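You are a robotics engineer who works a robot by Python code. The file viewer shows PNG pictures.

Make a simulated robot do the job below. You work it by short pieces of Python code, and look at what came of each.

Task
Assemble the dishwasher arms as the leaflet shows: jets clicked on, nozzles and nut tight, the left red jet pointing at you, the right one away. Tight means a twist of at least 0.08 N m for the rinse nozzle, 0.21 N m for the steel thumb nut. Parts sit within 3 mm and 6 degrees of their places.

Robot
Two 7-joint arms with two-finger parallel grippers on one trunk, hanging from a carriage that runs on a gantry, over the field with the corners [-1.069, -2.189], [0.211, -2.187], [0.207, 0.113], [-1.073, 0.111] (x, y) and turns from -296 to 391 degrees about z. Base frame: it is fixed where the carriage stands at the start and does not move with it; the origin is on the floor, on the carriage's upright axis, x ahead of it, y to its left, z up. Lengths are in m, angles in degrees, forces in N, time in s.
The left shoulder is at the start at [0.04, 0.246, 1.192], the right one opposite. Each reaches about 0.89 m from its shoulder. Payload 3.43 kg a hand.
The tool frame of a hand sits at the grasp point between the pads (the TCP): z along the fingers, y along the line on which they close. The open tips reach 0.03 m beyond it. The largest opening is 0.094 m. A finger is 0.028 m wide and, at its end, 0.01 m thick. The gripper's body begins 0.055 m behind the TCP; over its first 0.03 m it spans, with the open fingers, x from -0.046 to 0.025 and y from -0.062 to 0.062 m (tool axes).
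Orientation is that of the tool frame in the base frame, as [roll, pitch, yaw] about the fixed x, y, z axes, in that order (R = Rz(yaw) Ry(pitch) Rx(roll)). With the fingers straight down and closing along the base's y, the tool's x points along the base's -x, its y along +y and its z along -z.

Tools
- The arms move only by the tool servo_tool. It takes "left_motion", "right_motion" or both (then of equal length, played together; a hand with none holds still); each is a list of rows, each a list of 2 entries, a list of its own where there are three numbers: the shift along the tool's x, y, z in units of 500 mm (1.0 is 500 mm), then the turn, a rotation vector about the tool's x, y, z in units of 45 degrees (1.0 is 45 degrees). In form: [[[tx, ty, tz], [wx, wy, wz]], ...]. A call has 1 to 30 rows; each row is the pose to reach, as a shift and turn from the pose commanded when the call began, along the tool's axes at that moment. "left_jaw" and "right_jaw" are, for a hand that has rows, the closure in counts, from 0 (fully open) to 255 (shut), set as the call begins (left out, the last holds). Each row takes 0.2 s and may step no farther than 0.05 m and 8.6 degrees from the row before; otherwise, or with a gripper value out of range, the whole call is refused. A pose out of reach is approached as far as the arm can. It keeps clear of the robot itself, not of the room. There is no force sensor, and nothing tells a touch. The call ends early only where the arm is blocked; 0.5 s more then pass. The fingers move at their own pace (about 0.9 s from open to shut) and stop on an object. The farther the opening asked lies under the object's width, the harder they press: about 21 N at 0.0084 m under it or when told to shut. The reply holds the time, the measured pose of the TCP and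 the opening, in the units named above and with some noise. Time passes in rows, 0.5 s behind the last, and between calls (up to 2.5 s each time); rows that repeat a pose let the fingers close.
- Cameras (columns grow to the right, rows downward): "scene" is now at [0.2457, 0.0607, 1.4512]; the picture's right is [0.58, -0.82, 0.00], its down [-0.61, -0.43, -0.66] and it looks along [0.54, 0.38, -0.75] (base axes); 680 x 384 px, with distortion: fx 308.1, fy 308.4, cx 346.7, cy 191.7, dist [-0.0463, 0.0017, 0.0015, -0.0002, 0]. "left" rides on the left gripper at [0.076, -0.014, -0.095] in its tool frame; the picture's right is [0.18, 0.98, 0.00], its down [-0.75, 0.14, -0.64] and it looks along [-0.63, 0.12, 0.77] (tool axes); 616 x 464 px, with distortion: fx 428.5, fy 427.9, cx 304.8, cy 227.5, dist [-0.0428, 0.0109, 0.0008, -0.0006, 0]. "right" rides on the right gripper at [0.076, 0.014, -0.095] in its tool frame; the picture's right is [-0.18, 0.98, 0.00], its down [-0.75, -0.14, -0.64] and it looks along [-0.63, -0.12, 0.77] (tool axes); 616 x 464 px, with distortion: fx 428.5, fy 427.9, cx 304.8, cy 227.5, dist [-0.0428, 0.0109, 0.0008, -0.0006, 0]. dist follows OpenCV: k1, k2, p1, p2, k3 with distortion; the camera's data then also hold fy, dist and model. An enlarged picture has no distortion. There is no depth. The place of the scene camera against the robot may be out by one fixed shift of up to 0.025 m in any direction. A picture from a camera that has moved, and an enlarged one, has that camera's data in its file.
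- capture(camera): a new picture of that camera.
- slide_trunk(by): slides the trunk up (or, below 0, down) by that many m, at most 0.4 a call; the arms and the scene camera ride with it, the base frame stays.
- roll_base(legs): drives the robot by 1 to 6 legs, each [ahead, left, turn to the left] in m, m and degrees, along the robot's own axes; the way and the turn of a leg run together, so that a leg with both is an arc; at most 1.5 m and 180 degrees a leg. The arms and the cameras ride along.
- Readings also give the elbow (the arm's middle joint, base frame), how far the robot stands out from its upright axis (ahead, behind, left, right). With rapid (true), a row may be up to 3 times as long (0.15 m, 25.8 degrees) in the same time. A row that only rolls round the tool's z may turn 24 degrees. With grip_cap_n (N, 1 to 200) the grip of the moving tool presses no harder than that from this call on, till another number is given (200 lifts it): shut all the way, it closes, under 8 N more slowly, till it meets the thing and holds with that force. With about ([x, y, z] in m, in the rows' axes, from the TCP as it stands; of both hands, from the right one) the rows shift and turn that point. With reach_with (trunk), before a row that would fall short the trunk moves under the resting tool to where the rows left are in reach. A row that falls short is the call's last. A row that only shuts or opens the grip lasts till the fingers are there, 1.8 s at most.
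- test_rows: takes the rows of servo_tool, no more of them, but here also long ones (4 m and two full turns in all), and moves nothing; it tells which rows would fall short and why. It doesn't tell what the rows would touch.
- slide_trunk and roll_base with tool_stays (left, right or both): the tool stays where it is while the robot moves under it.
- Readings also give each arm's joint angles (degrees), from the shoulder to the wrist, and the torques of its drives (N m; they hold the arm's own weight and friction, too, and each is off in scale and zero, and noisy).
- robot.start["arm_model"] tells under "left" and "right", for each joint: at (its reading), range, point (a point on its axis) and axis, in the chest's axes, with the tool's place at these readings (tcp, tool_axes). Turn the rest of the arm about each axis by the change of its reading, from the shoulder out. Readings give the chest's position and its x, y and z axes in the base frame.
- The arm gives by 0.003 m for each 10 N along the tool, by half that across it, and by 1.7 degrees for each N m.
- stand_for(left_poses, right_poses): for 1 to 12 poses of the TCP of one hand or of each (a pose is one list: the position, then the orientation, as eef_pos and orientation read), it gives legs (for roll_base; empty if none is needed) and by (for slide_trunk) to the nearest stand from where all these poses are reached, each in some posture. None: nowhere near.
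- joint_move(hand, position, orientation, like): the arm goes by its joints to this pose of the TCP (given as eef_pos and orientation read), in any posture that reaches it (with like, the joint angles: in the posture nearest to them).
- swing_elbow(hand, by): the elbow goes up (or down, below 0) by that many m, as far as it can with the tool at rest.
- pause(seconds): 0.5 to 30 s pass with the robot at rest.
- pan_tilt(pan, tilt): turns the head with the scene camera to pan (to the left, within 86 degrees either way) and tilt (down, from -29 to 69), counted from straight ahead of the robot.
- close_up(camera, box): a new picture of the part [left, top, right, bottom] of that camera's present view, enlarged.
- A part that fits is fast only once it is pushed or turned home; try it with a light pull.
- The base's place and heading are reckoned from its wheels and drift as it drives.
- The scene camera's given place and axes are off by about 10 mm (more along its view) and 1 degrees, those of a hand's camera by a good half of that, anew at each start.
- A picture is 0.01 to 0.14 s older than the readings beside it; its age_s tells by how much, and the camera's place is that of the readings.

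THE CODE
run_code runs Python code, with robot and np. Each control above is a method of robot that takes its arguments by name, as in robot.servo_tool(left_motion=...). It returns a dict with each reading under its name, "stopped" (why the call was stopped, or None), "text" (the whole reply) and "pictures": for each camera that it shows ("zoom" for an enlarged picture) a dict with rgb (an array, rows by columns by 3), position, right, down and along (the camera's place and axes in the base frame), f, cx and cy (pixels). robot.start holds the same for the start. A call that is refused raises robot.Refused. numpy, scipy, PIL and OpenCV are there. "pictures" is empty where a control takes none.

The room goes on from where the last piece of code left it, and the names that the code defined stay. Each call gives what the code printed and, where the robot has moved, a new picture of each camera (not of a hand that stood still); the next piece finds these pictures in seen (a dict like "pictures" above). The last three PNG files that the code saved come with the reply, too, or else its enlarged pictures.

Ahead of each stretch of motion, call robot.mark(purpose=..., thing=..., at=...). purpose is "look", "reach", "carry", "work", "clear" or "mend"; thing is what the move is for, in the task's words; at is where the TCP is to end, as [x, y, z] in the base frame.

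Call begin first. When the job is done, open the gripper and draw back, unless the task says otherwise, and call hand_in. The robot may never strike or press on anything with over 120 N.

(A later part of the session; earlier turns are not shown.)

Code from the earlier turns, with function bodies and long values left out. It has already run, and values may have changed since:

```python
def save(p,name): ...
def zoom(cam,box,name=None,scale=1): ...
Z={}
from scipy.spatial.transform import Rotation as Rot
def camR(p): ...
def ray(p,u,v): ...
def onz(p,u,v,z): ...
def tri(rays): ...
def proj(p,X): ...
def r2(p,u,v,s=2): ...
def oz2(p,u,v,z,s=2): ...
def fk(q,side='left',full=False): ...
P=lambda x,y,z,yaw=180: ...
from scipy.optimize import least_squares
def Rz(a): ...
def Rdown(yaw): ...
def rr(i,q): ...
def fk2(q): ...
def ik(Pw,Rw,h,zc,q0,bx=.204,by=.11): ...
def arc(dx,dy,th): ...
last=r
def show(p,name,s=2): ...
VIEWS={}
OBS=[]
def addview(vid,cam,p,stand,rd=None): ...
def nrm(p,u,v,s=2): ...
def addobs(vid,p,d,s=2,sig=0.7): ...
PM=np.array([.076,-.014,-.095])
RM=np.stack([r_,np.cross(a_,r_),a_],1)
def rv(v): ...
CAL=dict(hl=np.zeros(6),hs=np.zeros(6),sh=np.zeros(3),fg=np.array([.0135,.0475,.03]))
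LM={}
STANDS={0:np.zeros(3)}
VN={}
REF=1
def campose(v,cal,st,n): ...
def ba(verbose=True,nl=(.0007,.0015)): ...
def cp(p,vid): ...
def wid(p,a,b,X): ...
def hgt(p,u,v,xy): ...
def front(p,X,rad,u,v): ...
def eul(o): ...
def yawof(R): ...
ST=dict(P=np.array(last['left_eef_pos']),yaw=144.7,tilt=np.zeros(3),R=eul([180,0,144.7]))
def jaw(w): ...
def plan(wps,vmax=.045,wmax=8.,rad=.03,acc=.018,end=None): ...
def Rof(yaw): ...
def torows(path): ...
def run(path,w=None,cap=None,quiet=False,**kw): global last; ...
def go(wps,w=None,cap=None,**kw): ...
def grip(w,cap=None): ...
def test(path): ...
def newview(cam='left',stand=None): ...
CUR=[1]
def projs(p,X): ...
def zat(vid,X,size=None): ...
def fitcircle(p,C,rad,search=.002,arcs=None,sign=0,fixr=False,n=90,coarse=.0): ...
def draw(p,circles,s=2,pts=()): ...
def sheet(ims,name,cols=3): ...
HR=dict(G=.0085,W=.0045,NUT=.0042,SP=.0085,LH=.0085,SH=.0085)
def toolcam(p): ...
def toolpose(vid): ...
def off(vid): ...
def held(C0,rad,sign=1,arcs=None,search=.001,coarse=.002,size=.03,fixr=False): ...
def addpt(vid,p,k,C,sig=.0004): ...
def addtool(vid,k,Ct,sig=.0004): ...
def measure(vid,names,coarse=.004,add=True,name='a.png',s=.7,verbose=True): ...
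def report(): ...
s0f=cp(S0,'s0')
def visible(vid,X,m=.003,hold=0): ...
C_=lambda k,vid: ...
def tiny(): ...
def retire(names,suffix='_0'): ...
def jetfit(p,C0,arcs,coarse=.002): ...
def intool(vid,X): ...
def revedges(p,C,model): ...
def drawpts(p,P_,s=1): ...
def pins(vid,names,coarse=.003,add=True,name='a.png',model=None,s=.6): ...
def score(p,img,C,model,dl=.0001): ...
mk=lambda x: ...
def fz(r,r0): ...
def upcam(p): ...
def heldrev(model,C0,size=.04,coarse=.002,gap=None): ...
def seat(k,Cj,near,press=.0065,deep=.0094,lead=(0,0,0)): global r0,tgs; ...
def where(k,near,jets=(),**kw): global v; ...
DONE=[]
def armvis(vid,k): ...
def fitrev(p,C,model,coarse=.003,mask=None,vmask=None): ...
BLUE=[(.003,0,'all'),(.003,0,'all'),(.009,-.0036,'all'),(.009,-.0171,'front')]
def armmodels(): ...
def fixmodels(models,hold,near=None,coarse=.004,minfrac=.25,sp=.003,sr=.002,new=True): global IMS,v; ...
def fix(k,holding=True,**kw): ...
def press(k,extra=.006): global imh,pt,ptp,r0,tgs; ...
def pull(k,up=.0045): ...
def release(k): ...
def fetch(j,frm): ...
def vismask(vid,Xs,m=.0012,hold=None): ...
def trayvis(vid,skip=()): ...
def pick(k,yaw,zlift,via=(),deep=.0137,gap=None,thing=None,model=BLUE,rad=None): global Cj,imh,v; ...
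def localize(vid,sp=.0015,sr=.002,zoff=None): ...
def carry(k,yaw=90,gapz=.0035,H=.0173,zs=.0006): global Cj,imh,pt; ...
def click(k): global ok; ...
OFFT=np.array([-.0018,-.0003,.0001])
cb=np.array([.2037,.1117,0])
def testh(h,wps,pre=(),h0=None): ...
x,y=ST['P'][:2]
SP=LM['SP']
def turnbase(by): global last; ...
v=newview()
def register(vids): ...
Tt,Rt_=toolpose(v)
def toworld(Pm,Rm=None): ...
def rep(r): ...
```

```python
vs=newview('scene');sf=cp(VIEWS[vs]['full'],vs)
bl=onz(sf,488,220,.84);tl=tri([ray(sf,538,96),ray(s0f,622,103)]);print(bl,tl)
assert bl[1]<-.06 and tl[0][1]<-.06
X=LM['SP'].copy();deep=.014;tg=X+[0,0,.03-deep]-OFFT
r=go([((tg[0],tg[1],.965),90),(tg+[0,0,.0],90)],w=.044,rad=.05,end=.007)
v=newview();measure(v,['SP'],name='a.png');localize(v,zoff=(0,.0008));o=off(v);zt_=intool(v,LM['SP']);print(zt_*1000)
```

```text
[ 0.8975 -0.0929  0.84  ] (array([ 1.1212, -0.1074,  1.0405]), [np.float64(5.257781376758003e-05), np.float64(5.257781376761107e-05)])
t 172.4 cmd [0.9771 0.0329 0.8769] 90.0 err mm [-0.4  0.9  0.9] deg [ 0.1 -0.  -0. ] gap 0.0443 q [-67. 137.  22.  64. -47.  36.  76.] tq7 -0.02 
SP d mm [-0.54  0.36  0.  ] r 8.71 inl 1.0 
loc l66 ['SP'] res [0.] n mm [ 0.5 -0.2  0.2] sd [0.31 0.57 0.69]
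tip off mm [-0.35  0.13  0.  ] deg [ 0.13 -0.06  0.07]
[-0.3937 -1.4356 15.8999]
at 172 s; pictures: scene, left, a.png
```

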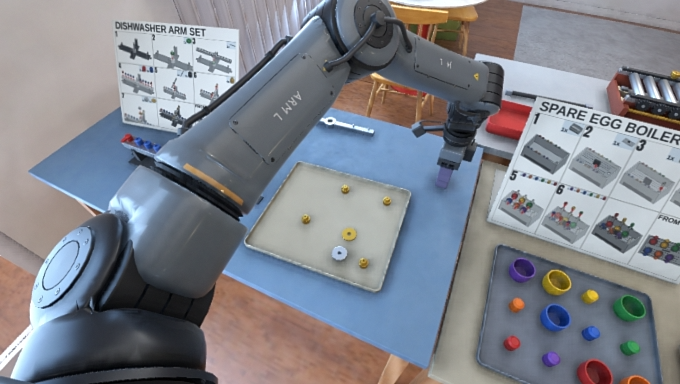

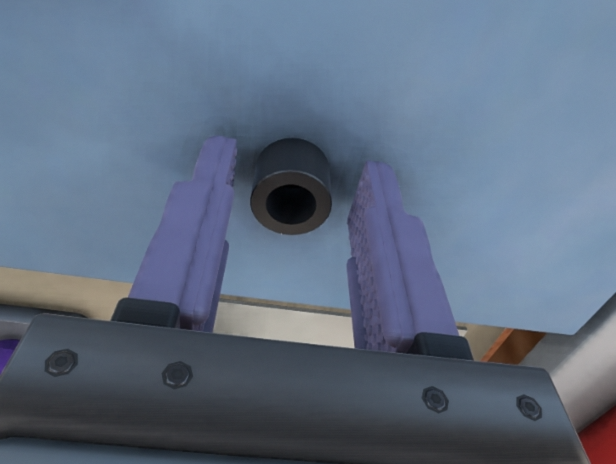

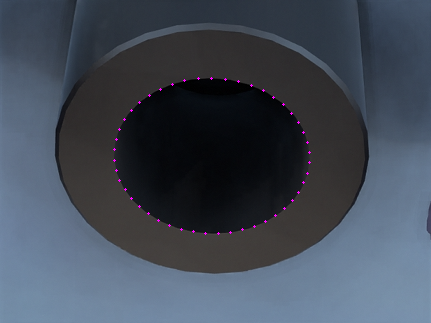

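```python
r=run([(ST['P']+ST['R']@[0,-.0012,0],90)]*3,w=.015)
def byscale(C,r_,rtrue):
    c=PM+RM@CAL['hl'][:3];return c+(C-c)*rtrue/r_
C,r_,p=held(np.array([0,0,.015]),.0086,size=.03,sign=1);Ch=byscale(C,r_,.00862);print(Ch*1000)
retire(['SP'])
robot.mark(purpose='carry',thing='black spacer onto the spindle',at=[.731,.645,.939])
STp=LM['ST'];x,y=ST['P'][:2]
tg=STp+[0,0,.006+Ch[2]]-np.array([-.0014,-.0005,-.0003])-Rdown(90)@[Ch[0],Ch[1],0]
r=go([((x,y,.97),90),((.76,.50,1.025),90),((tg[0],tg[1],1.025),90),((tg[0],tg[1],1.01),90)],rad=[.05,.06,.012],end=.008)
v=newview();p=zat(v,LM['ST'],.03);save(draw(p,[(LM['ST'],.003)],1),'a.png')
```

```text
t 173.2 cmd [0.9759 0.0329 0.8769] 90.0 err mm [-0.7 -0.2 -0.2] deg [ 0.1 -0.  -0. ] gap 0.0254 q [-66. 137.  22.  64. -47.  36.  76.] tq7 -0.1 
held [-0.1777 -0.0987 15.    ] r 8.68 inl 0.9555555555555556
[ 0.436  -0.1889 14.1996]
t 177.8 cmd [0.7315 0.644  1.01  ] 90.0 err mm [-1.6  1.2  0.7] deg [ 0.1 -0.  -0. ] gap 0.0251 q [ 42. 145. -93.  92. -53.  36.  10.] tq7 0.03
at 178 s; pictures: scene, left, a.png
```

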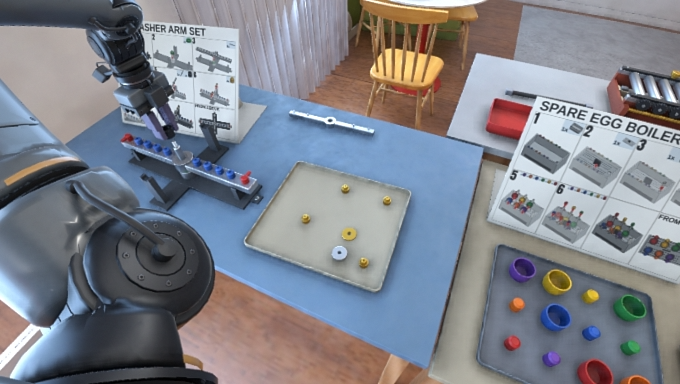

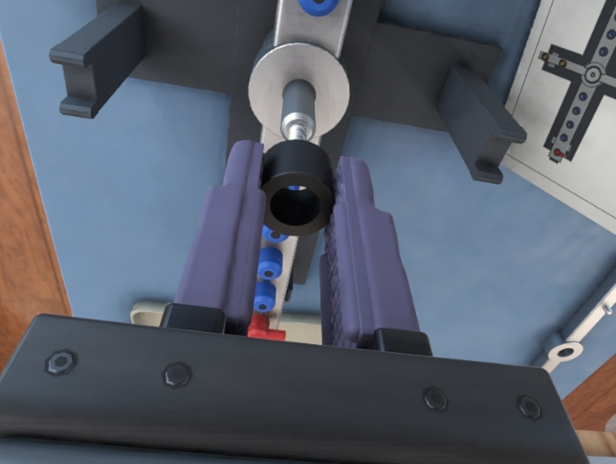

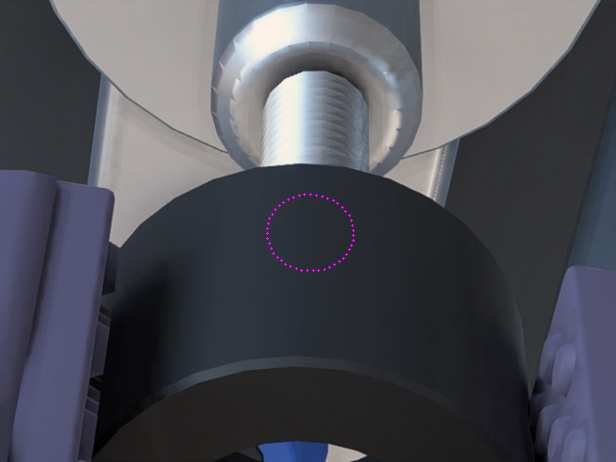

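```python
LM['HUB']=np.array([LM['ST'][0],LM['ST'][1],.9008]);LM['SHO']=np.array([LM['ST'][0],LM['ST'][1],.9573-.0225])
HUBM=[(.0258,0,'all')];SHOM=[(.008,0,'all'),('side',.008,-.001,-.025),(.0043,.0023,'front')]
fixmodels({'JQ2':BLUE,'JQ3':BLUE,'JQ4':BLUE,'HUB':HUBM,'SHO':SHOM},(Ch[0],Ch[2],Ch[2]+.022,.013),new=False);measure(v,['SH'],name=None);localize(v);o=off(v)
print(intool(v,LM['ST'])*1000)
p=zat(v,LM['HUB']+[0,0,.015],.07);save(np.hstack([drawpts(p,np.r_[LM['HUB']+revedges(p,LM['HUB'],HUBM)[0],LM['SHO']+revedges(p,LM['SHO'],SHOM)[0]],1)]),'a.png')
```

```text
loc l67 ['JQ2', 'JQ3', 'JQ4', 'HUB', 'SHO'] res [3.7 0.7 1.5 4.  5.6] n mm [ -1.2  -3.6 -10. ] sd [0.43 0.43 0.76]
SH d mm [ 3.77 -4.11  0.  ] r 8.46 inl 0.44 BAD
loc l67 ['JQ2', 'JQ3', 'JQ4', 'HUB', 'SHO'] res [3.6 0.8 1.5 4.1 5.3] n mm [-1.2 -3.4 -9.6] sd [0.43 0.47 0.77]
tip off mm [-1.61 -2.93 -8.76] deg [0.1  0.15 0.97]
[ 2.8415  0.1073 43.8294]
at 178 s; pictures: a.png
```

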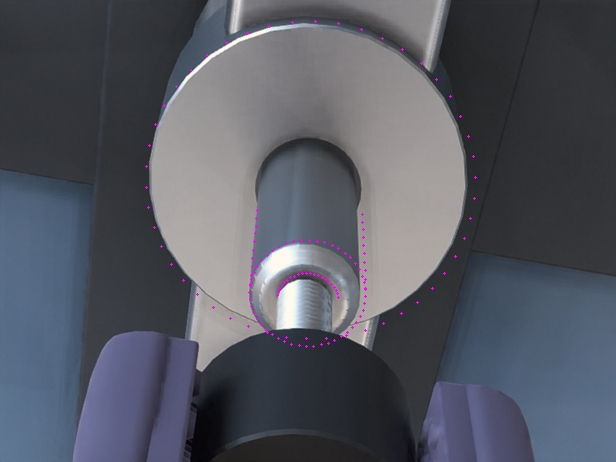

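```python
OBS[:]=[o_ for o_ in OBS if o_[0]!=v];VN[v]=np.zeros(6)
for q in DONE: HR['J'+q]=.003
measure(v,['JQ3','JQ4','SH'],name=None,coarse=.003)
p=zat(v,LM['HUB'],.075);C,rad,_,inl=fitcircle(p,LM['HUB'],.0258,.001,coarse=.003,arcs=[(-50,230)]);print((C-LM['HUB'])*1000,rad,inl);addpt(v,p,'HUB',C,.001)
localize(v,sp=.002);o=off(v);print(intool(v,LM['ST'])*1000)
p=zat(v,LM['HUB']+[0,0,.015],.07);save(np.hstack([drawpts(p,np.r_[LM['HUB']+revedges(p,LM['HUB'],HUBM)[0],LM['SHO']+revedges(p,LM['SHO'],SHOM)[0]],1)]),'a.png')
```

```text
JQ3 d mm [ 1.08 -1.26  0.  ] r 3.07 inl 1.0 
JQ4 d mm [ 1.26 -1.49  0.  ] r 3.08 inl 1.0 
SH d mm [0.13 0.01 0.  ] r 8.6 inl 0.97 
[0.1711 0.06   0.    ] 0.025980987999860265 0.9222222222222223
loc l67 ['JQ3', 'JQ4', 'SH', 'HUB'] res [0.4 1.5 0.8 3.3] n mm [-1.7  0.  -0.5] sd [0.43 0.68 0.73]
tip off mm [-2.84  0.7   0.16] deg [ 0.26 -0.16  0.05]
[-0.873   1.1885 52.7462]
at 178 s; pictures: a.png
```

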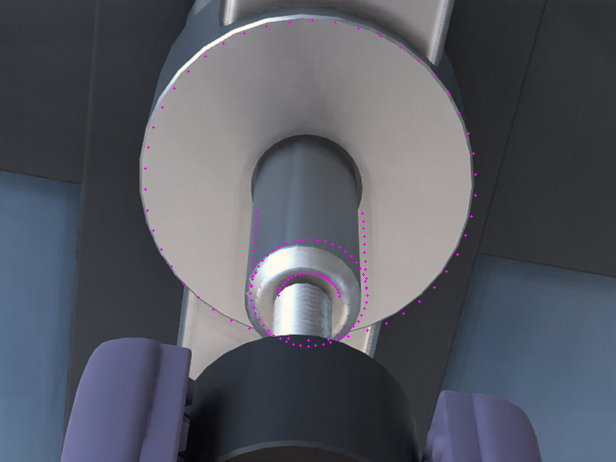

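```python
OBS[:]=[o_ for o_ in OBS if o_[0]!=v]
tg=ST['P']+ST['R']@[-.001,.0006,.0527-Ch[2]-.006]
r=go([(tg,90)],vmax=.016,acc=.008,end=.005)
def spindletop(Ch,zguess):
    C,r_,p=held(Ch,.0086,size=.03,sign=0);C=byscale(C,r_,.00862)
    Cs,rs_,rms,inl=fitcircle(p,np.array([Ch[0],Ch[1],zguess]),.003,.0005,coarse=.003);print('top',Cs*1000,rs_*1000,inl,'by scale',byscale(Cs,rs_,.002968)*1000,'bore',C*1000)
    save(draw(p,[(Cs,rs_)],1),'a.png');return byscale(Cs,rs_,.002968),C
Cs,Cb=spindletop(Ch,Ch[2]+.006)
```

```text
t 179.1 cmd [0.7321 0.643  0.9775] 90.0 err mm [-0.3 -0.   3.4] deg [ 0.1 -0.  -0. ] gap 0.0251 q [ 44. 142. -96.  92. -51.  33.  11.] tq7 0.0 
held [ 0.5884 -0.198  14.1996] r 8.633 inl 0.9444444444444444
top [ 1.9581 -1.6491 20.1996] 2.934954545873575 1.0 by scale [ 0.9798 -1.5193 21.5652] bore [ 0.7227 -0.2178 14.0241]
at 179 s; pictures: scene, left, a.png
```

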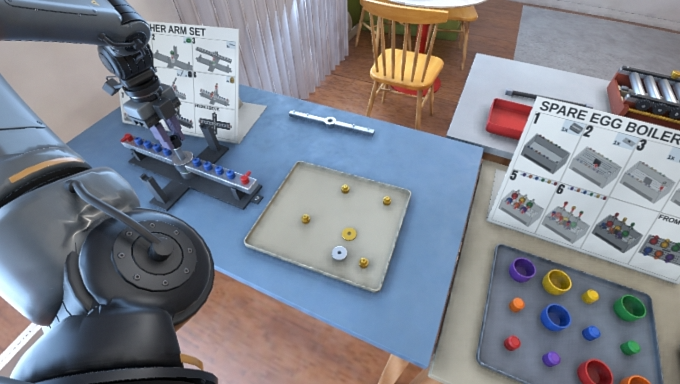

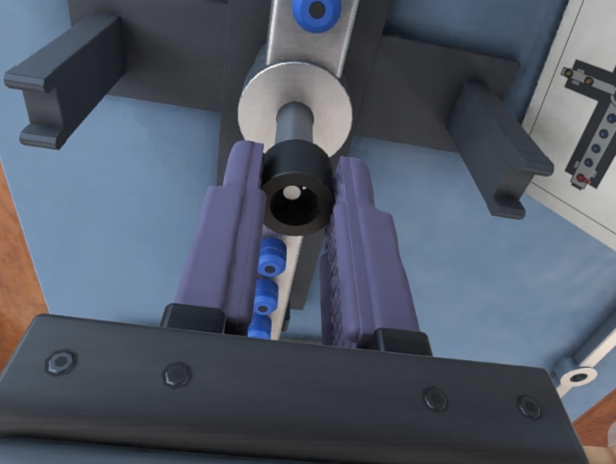

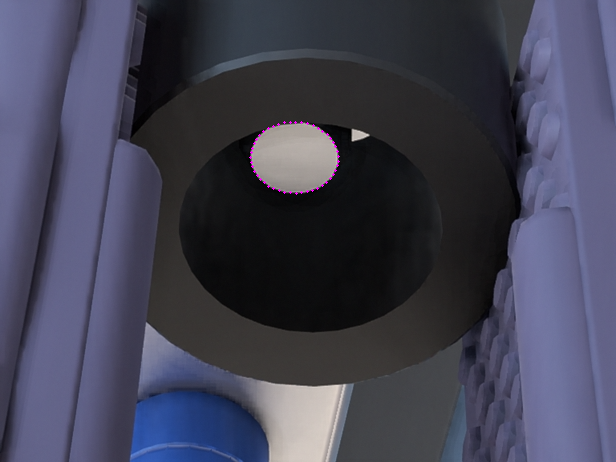

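```python
d=ST['R']@[.0004,-.0013,0];tg=ST['P']+d
r=go([(tg+[0,0,-.002],90),(tg+[0,0,-.0412],90)],rad=.002,vmax=.012,acc=.004,end=.004)
pa=zoom('left',[200,60,400,260])['rgb']
robot.mark(purpose='clear',thing='black spacer',at=[float(tg[0]),float(tg[1]),1.02])
r=grip(.048)
pb=zoom('left',[200,60,400,260])['rgb'];sheet([pa,pb],'a.png')
```

```text
t 180.7 cmd [0.7308 0.6434 0.9363] 90.0 err mm [-0.1  0.3  2.6] deg [0.2 0.  0.1] gap 0.0251 q [  48.  139. -100.   92.  -48.   29.   12.] tq7 0.03 
t 181.7 cmd [0.7308 0.6434 0.9363] 90.0 err mm [-1.  -1.2  2.6] deg [0.2 0.  0.1] gap 0.048 q [  48.  139. -100.   92.  -48.   29.   12.] tq7 -0.02
at 182 s; pictures: scene, left, a.png
```

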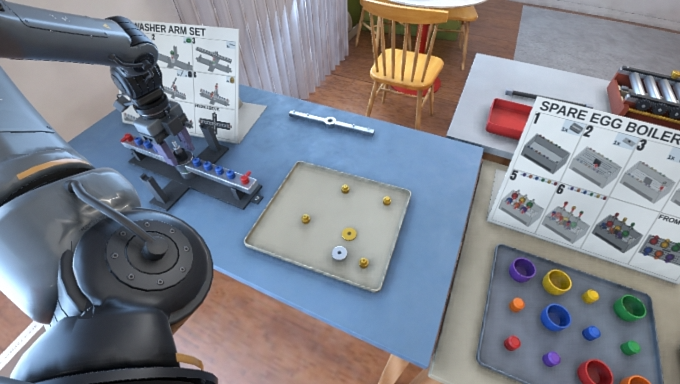

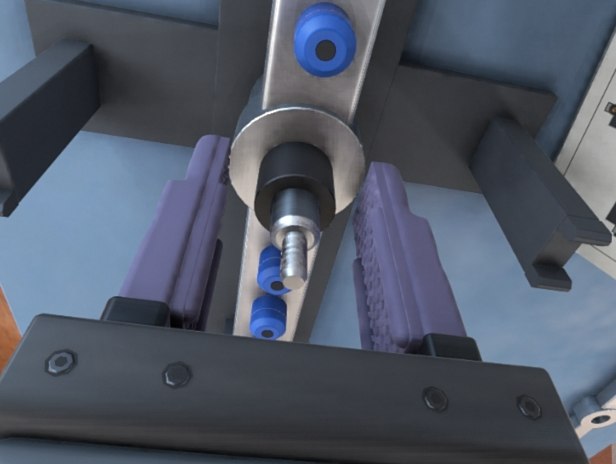

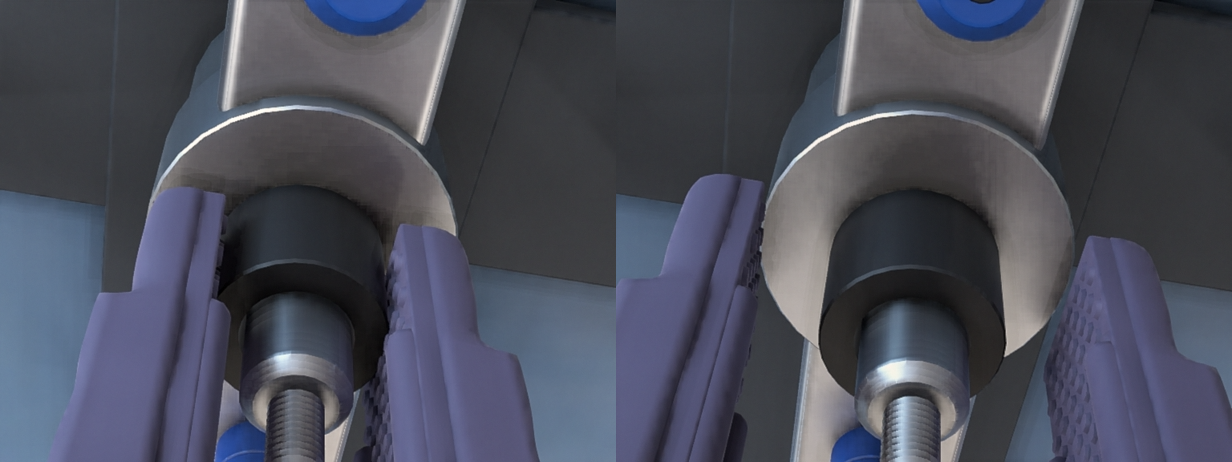

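```python
pth=zoom('left',[245,205,345,300])
f3=cp(Z['f3'],'s1');a=oz2(f3,267,103,.859);b=oz2(f3,941,389,.859);yawS=np.degrees(np.arctan2(*(a-b)[1::-1]));print(a,b,yawS,np.linalg.norm(a-b),LM['SH'])
st=tri([r2(cp(Z['l5'],'l1'),1128,626),r2(Z['k2'],1154,591)]);print(st,np.linalg.norm((st[0]-LM['SH'])[:2]))
X=LM['SH'].copy();robot.mark(purpose='reach',thing='short arm',at=[float(X[0]),float(X[1]),.873])
x,y=ST['P'][:2];tg=X+[.0008,0,.055]
r=go([((x,y,1.02),90),((.84,.48,1.01),92),((tg[0],tg[1],.96),yawS),(tg,yawS)],rad=[.03,.07,.035],end=.007)
v=newview();measure(v,['SH'],name=None);localize(v,zoff=(0,.0008));o=off(v)
pS=zat(v,LM['SH']+[.005,-.06,0],.15);save(draw(pS,[],2),'a.png');show(pth,'b.png',1.5)
```

```text
[1.0589 0.522  0.859 ] [1.0724 0.2771 0.859 ] 93.16928748957393 0.24525337644597855 [1.0627 0.3982 0.8555]
(array([1.0574, 0.4727, 0.8627]), [np.float64(0.0002465500902411129), np.float64(0.0002465500902410122)]) 0.07470474560573825
t 185.7 cmd [1.0635 0.3982 0.9105] 93.2 err mm [-1.2  1.7  1. ] deg [0.3 0.2 0.1] gap 0.048 q [-62. 116. -10.  38. -31.  60.  53.] tq7 -0.09 
SH d mm [-0.82 -0.73  0.  ] r 8.68 inl 1.0 
loc l68 ['SH'] res [0.] n mm [ 0.9  0.1 -1. ] sd [0.38 0.51 0.73]
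tip off mm [-1.18  1.49  0.28] deg [0.19 0.12 0.06]
at 186 s; pictures: scene, left, a.png, b.png
```

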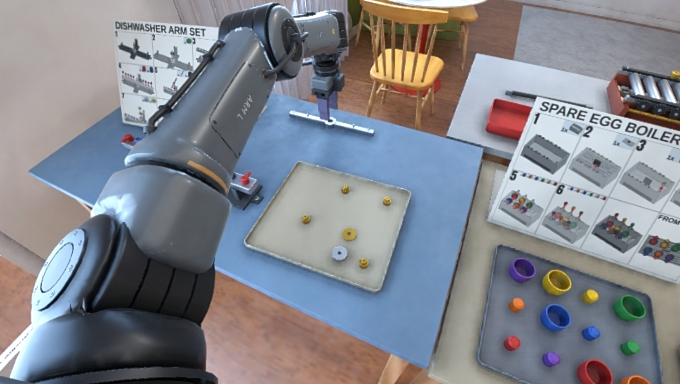

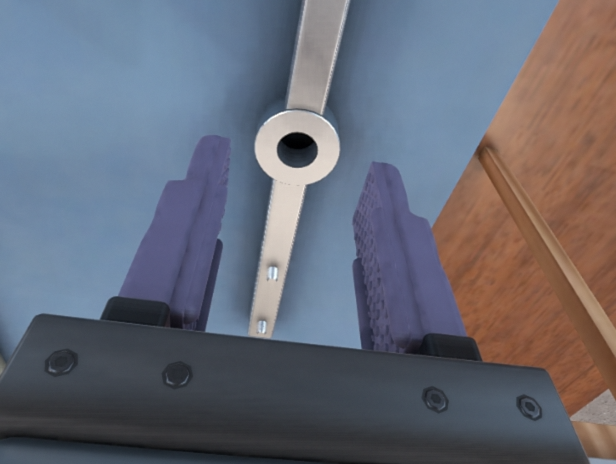

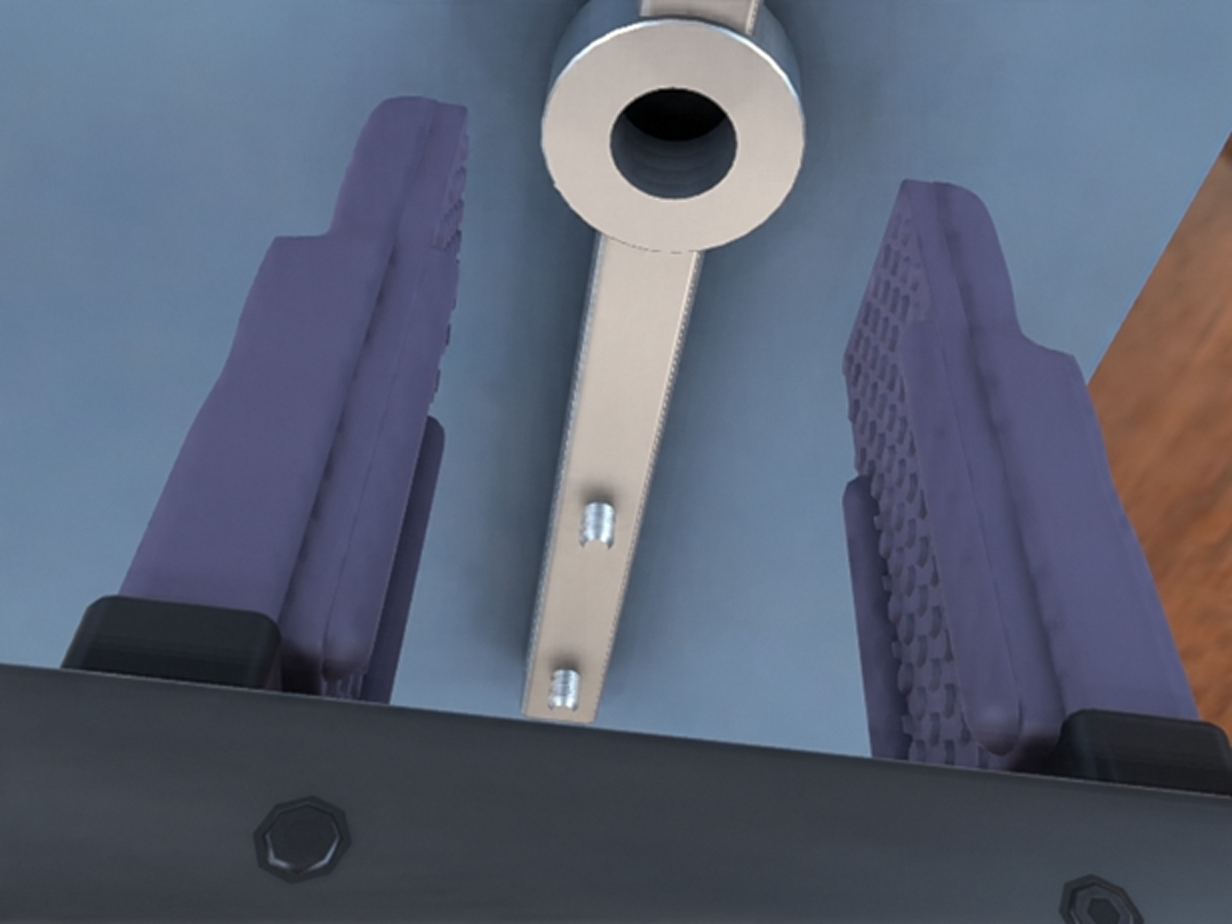

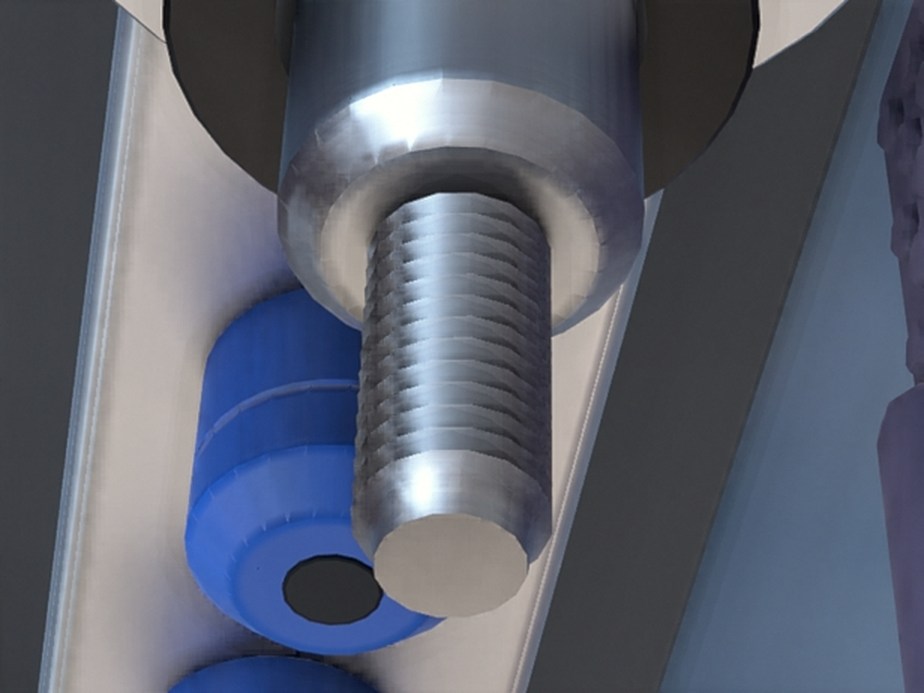

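```python
tg=LM['SH']+[0,0,.0177]-o*[.8,.6,1]
r=go([(tg,yawS)],vmax=.016,acc=.008,end=.006)
C,r_,p=held(np.array([0,0,.0177]),.0086,size=.03,sign=0,coarse=.003);Ch=byscale(C,r_,.00862);print(Ch*1000)
assert abs(Ch[0])<.003 and abs(Ch[1])<.003 and Ch[2]<.021
r=run([(ST['P']+ST['R']@[Ch[0]*.8,Ch[1]*.8,0],yawS)]*3,w=.022)
C,r_,p=held(Ch*[.3,0,1],.0086,size=.03,sign=0);Ch=byscale(C,r_,.00862);print(Ch*1000)
pre=toolcam(zoom('left',[200,0,420,345]));save(draw(pre,[],2,pts=[Ch+[-.075,0,-.007],Ch+[.05,.007,.002],Ch+[.05,-.007,.002]]),'a.png')
```

```text
t 187.0 cmd [1.0637 0.3973 0.8729] 93.2 err mm [-1.1  1.5  2.4] deg [0.3 0.1 0.2] gap 0.048 q [-68. 116. -13.  40. -14.  59.  68.] tq7 -0.05 
held [ 0.8593  0.0363 17.7   ] r 8.565 inl 1.0
[ 0.2898  0.1219 18.4689]
t 188.2 cmd [1.0637 0.3975 0.8729] 93.2 err mm [-1.3  1.6  2.4] deg [0.3 0.1 0.2] gap 0.0356 q [-68. 116. -13.  40. -14.  59.  68.] tq7 0.0 
held [-0.5635 -0.1816 18.4689] r 8.64 inl 1.0
[-0.3549 -0.2119 18.1898]
at 188 s; pictures: scene, left, a.png
```

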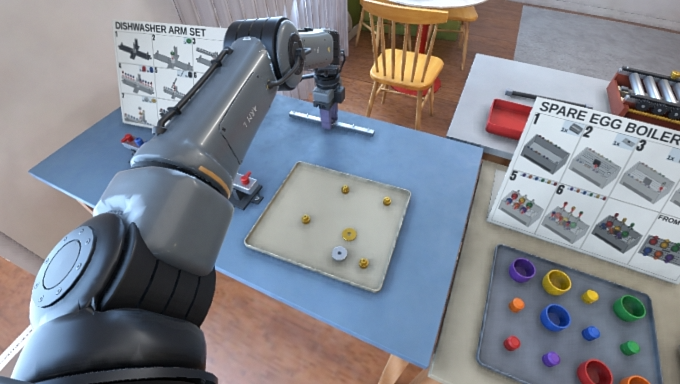

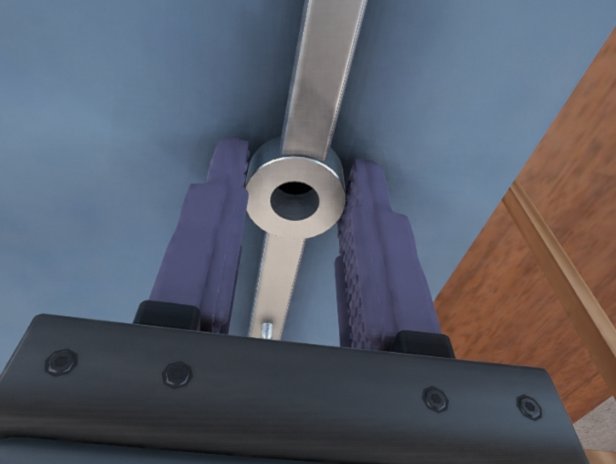

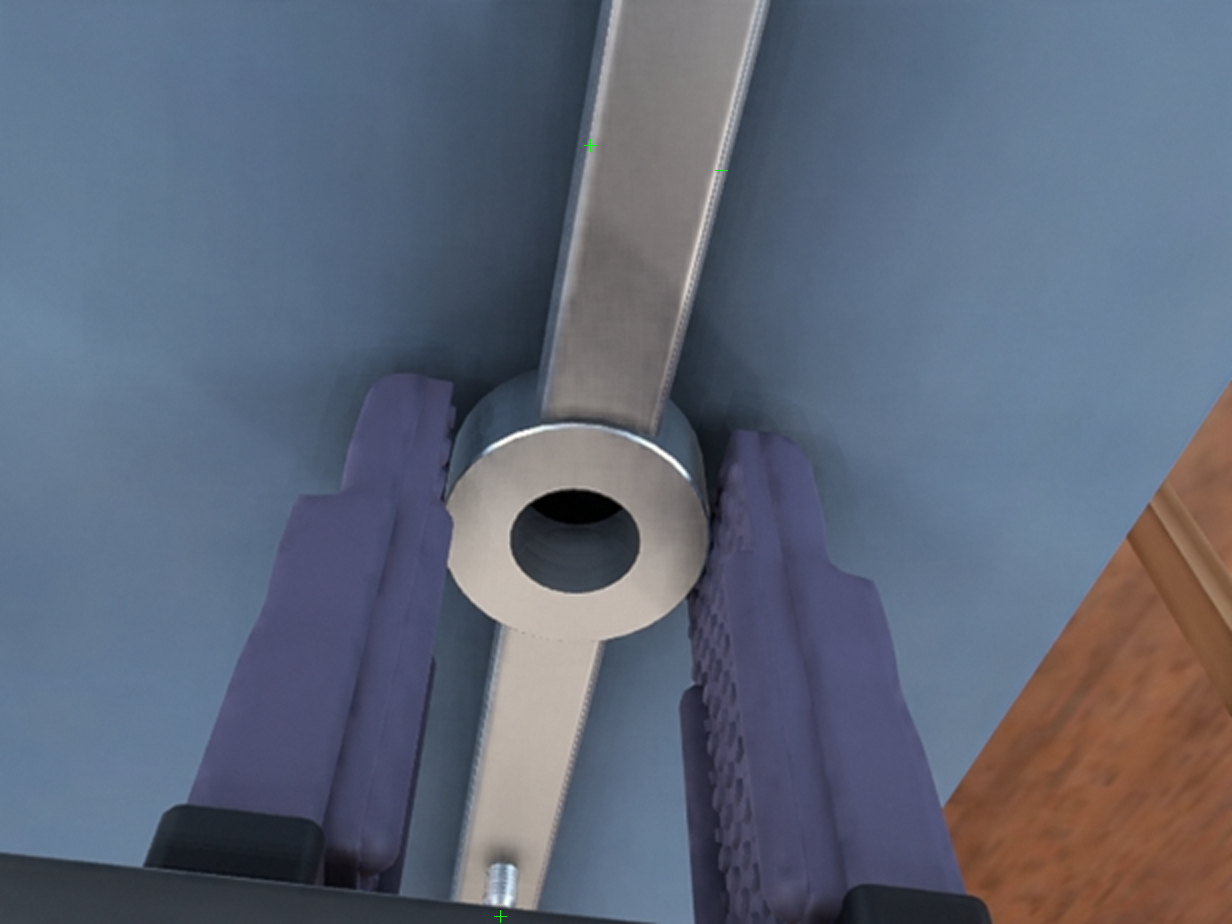

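```python
retire(['SH'])
robot.mark(purpose='carry',thing='short arm onto the spindle',at=[.7305,.6443,.957])
x,y=ST['P'][:2];tg=np.array([.7305,.6443,.9573+.005+Ch[2]-.001])
path=plan([((x,y,.95),yawS),((.88,.41,1.0),145),((.745,.50,1.02),180.2),((tg[0],tg[1],1.02),180.2),((tg[0],tg[1],1.0),180.2)],rad=[.04,.06,.05,.012],end=.008,vmax=.04)
test(path[2::3]+[(tg,180.2),(tg-[0,0,.025],180.2)])
r=run(path)
vs=newview('scene');p=zat(vs,LM['ST'],.12);save(p,'b.png')
v=newview();measure(v,['JP1','JP2','JP3','JQ1','JQ2','JQ3'],name=None,coarse=.004);localize(v,sp=.002);o=off(v);print(intool(v,LM['ST'])*1000)
```

```text
every row is in reach
t 192.5 cmd [0.7305 0.6443 1.    ] 180.2 err mm [-2.4 -0.8  3.9] deg [ 0.3  0.  -0.1] gap 0.0356 q [ 49. 144. -91.  91. -61.  32.  96.] tq7 0.1 
JP1 d mm [-0.8  -1.09  0.  ] r 3.02 inl 1.0 
JP2 d mm [-0.95 -0.84  0.  ] r 3.03 inl 1.0 
JP3 d mm [-1.13 -0.65  0.  ] r 3.04 inl 1.0 
JQ1 d mm [-0.38 -1.77  0.  ] r 3.02 inl 1.0 
JQ2 d mm [-0.24 -2.04  0.  ] r 3.02 inl 1.0 
JQ3 d mm [-0.08 -2.31  0.  ] r 3.04 inl 1.0 
loc l70 ['JP1', 'JP2', 'JP3', 'JQ1', 'JQ2', 'JQ3'] res [0.2 0.1 0.3 0.1 0.1 0.2] n mm [ 1.2  1.6 -1.4] sd [0.38 0.37 0.21]
tip off mm [-1.75  0.6   3.34] deg [ 0.27  0.05 -0.38]
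[-1.2095 -1.0241 45.924 ]
at 193 s; pictures: scene, left, b.png
```

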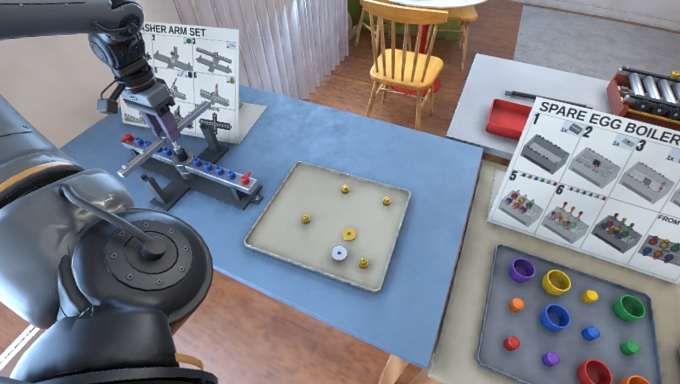

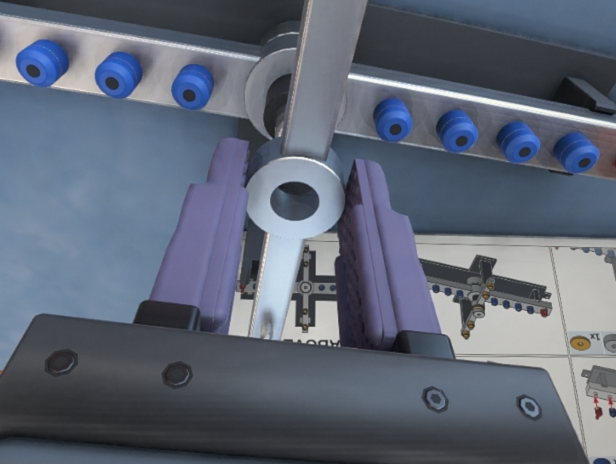

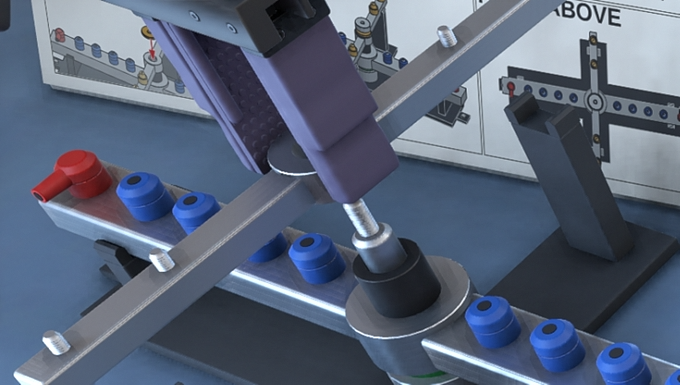

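```python
tg=ST['P']+ST['R']@[-.0003,-.0005,.022]
r=go([(tg,180.3)],vmax=.014,acc=.008,end=.005)
Cs,Cb=spindletop(Ch,Ch[2]+.005)
vs=newview('scene');p=zat(vs,LM['ST']-[0,0,.02],.17);show(p,'b.png',2)
```

```text
t 193.8 cmd [0.7308 0.6438 0.978 ] 180.3 err mm [-0.8 -0.7  4. ] deg [ 0.3  0.  -0.2] gap 0.0356 q [ 51. 142. -93.  91. -60.  29.  96.] tq7 0.0 
held [-0.413  -0.2183 18.1898] r 8.628 inl 1.0
top [ 0.9631 -0.9582 23.1898] 2.960142246750688 1.0 by scale [ 0.7298 -0.9258 23.5197] bore [-0.3335 -0.2299 18.0836]
at 194 s; pictures: scene, left, a.png, b.png
```

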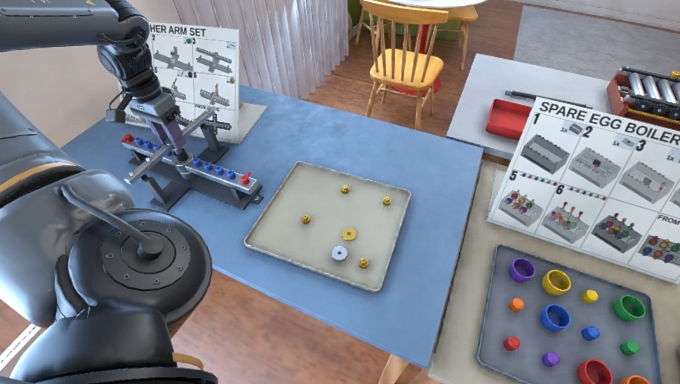

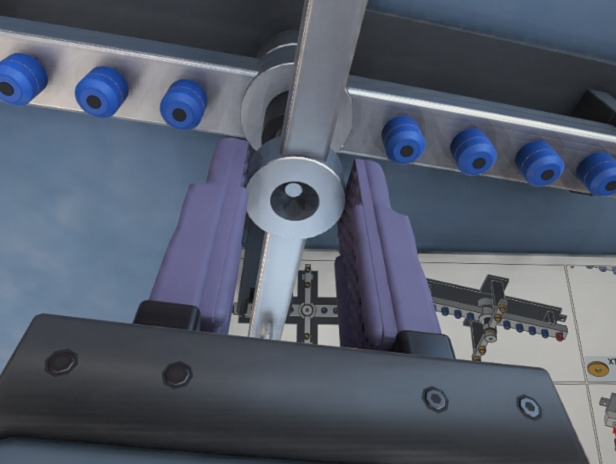

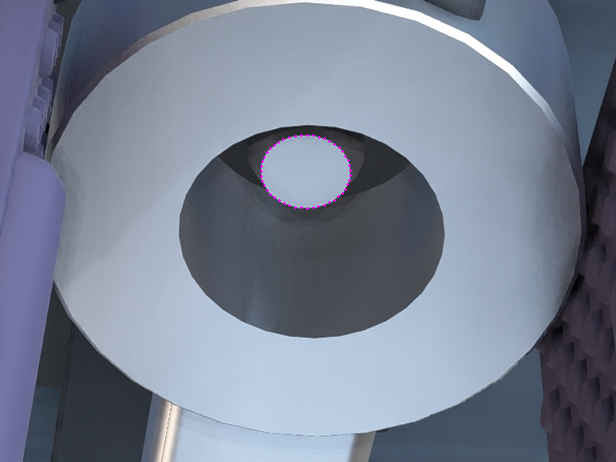

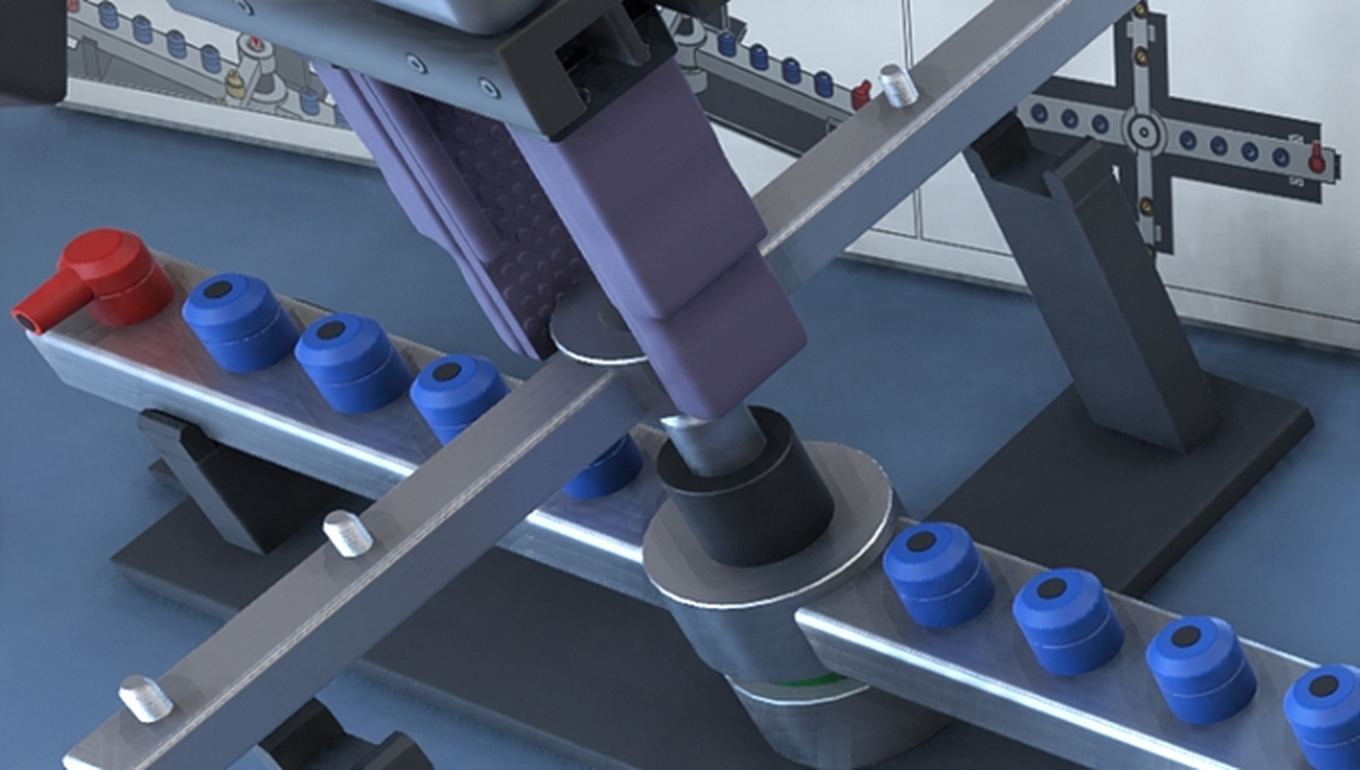

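```python
tg=ST['P']+ST['R']@[.001,-.0007,0];r0=last
r=go([(tg+[0,0,-.003],180.35),(tg+[0,0,-.0235],180.35)],rad=.002,vmax=.008,acc=.004,end=.003);print(fz(r,r0))
C,r_,p=held(Ch,.0086,size=.045,sign=0,arcs=[(-120,120)]);save(p,'a.png')
vs=newview('scene');p=zat(vs,LM['ST']-[0,0,.03],.22);show(p,'b.png',2)
```

```text
t 195.1 cmd [0.7298 0.6431 0.9545] 180.3 err mm [-2.1 -0.2  4.9] deg [0.3 0.1 0.2] gap 0.0356 q [ 53. 141. -96.  91. -58.  27.  98.] tq7 -0.05 
[0.2406 0.5628 3.3581]
held [-0.3925 -0.2341 18.1898] r 8.611 inl 1.0
at 195 s; pictures: scene, left, a.png, b.png
```

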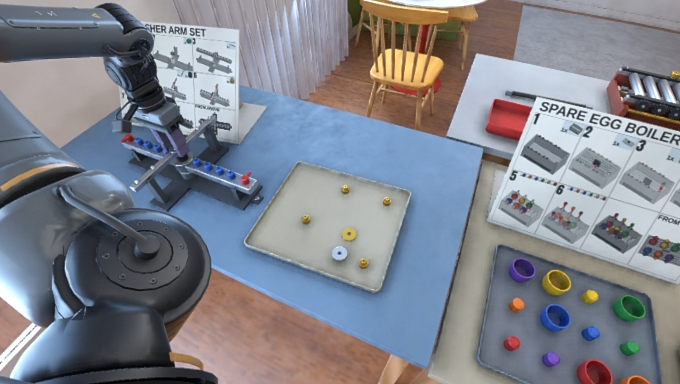

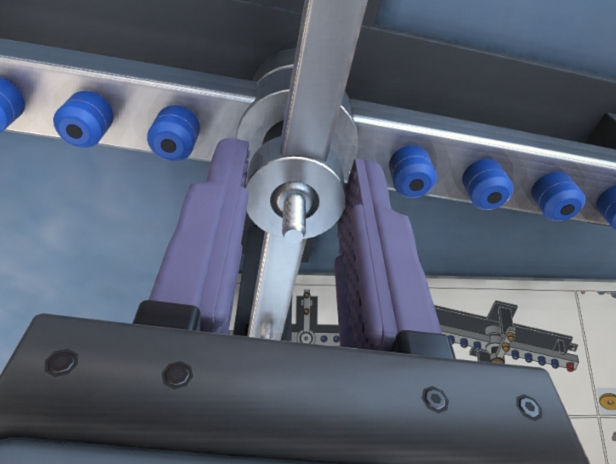

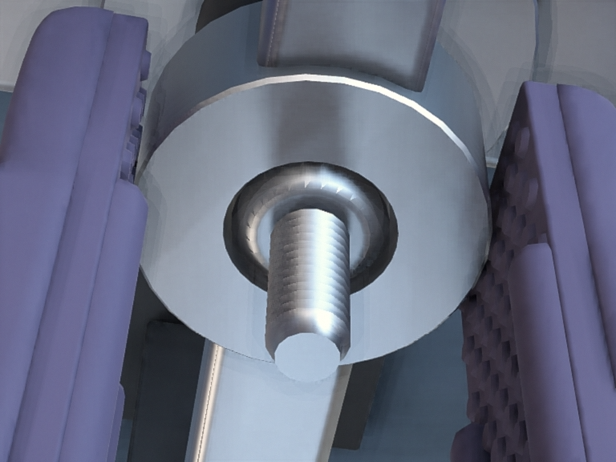

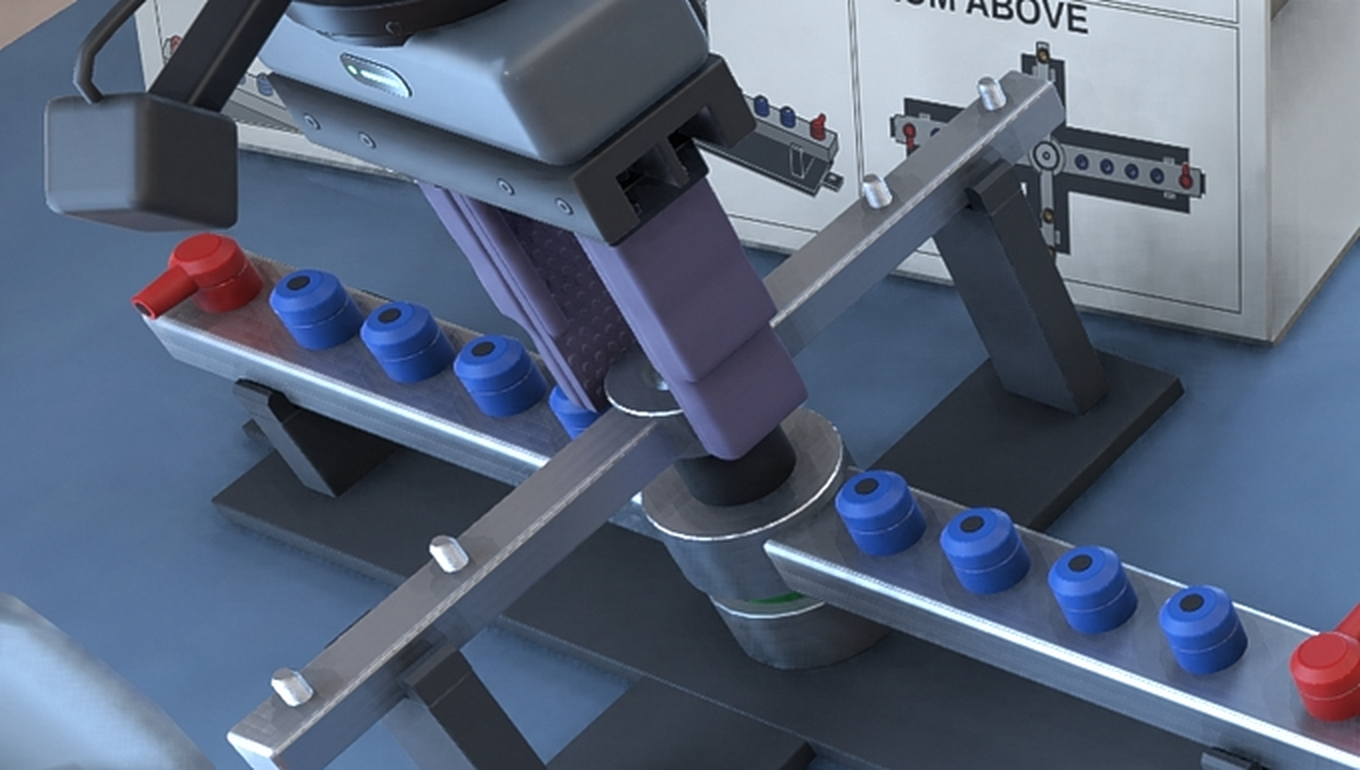

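```python
robot.mark(purpose='clear',thing='short arm',at=[.73,.643,1.01])
r=grip(.045)
k='N2';X=LM[k].copy();tg=X+[0,0,.03-.0145]-np.array([-.0013,0,.0008])
robot.mark(purpose='reach',thing='rinse nozzle',at=[float(a) for a in tg])
x,y=ST['P'][:2]
r=go([((x,y,1.02),180.35),((.76,.52,1.015),150),((tg[0],tg[1],.975),90),(tg,90)],rad=[.025,.06,.045],end=.007)
v=newview();measure(v,trayvis(v),name=None,verbose=False);localize(v,zoff=(.0008,.001));o=off(v);zt_=intool(v,LM[k]);print(zt_*1000,LM[k])
p=zat(v,LM[k]-[0,0,.008],.03);C=LM[k]
save(draw(p,[(C,.0015),(C-[0,0,.0003],.005),(C-[0,0,.0073],.007),(C-[0,0,.0073],.0097),(C-[0,0,.018],.0097)],2),'a.png')
```

```text
t 195.9 cmd [0.7298 0.6431 0.9545] 180.3 err mm [-2.1  0.4  3.9] deg [0.2 0.2 0.2] gap 0.0445 q [ 53. 141. -96.  91. -58.  27.  98.] tq7 -0.02 
t 200.0 cmd [0.8416 0.2449 0.876 ] 90.0 err mm [-1.4  0.3  3.1] deg [0.1 0.  0.2] gap 0.0445 q [ 10. 108. -37. 109. -60.   9.  64.] tq7 -0.01 
loc l73 ['W', 'N2'] res [0.3 0.2] n mm [ 1.4  0.4 -0.9] sd [0.33 0.3  0.4 ]
tip off mm [-0.25  0.83  2.51] deg [-0.    0.11  0.27]
[-0.8269 -1.0809 17.2072] [0.8403 0.2449 0.8613]
at 200 s; pictures: scene, left, a.png
```

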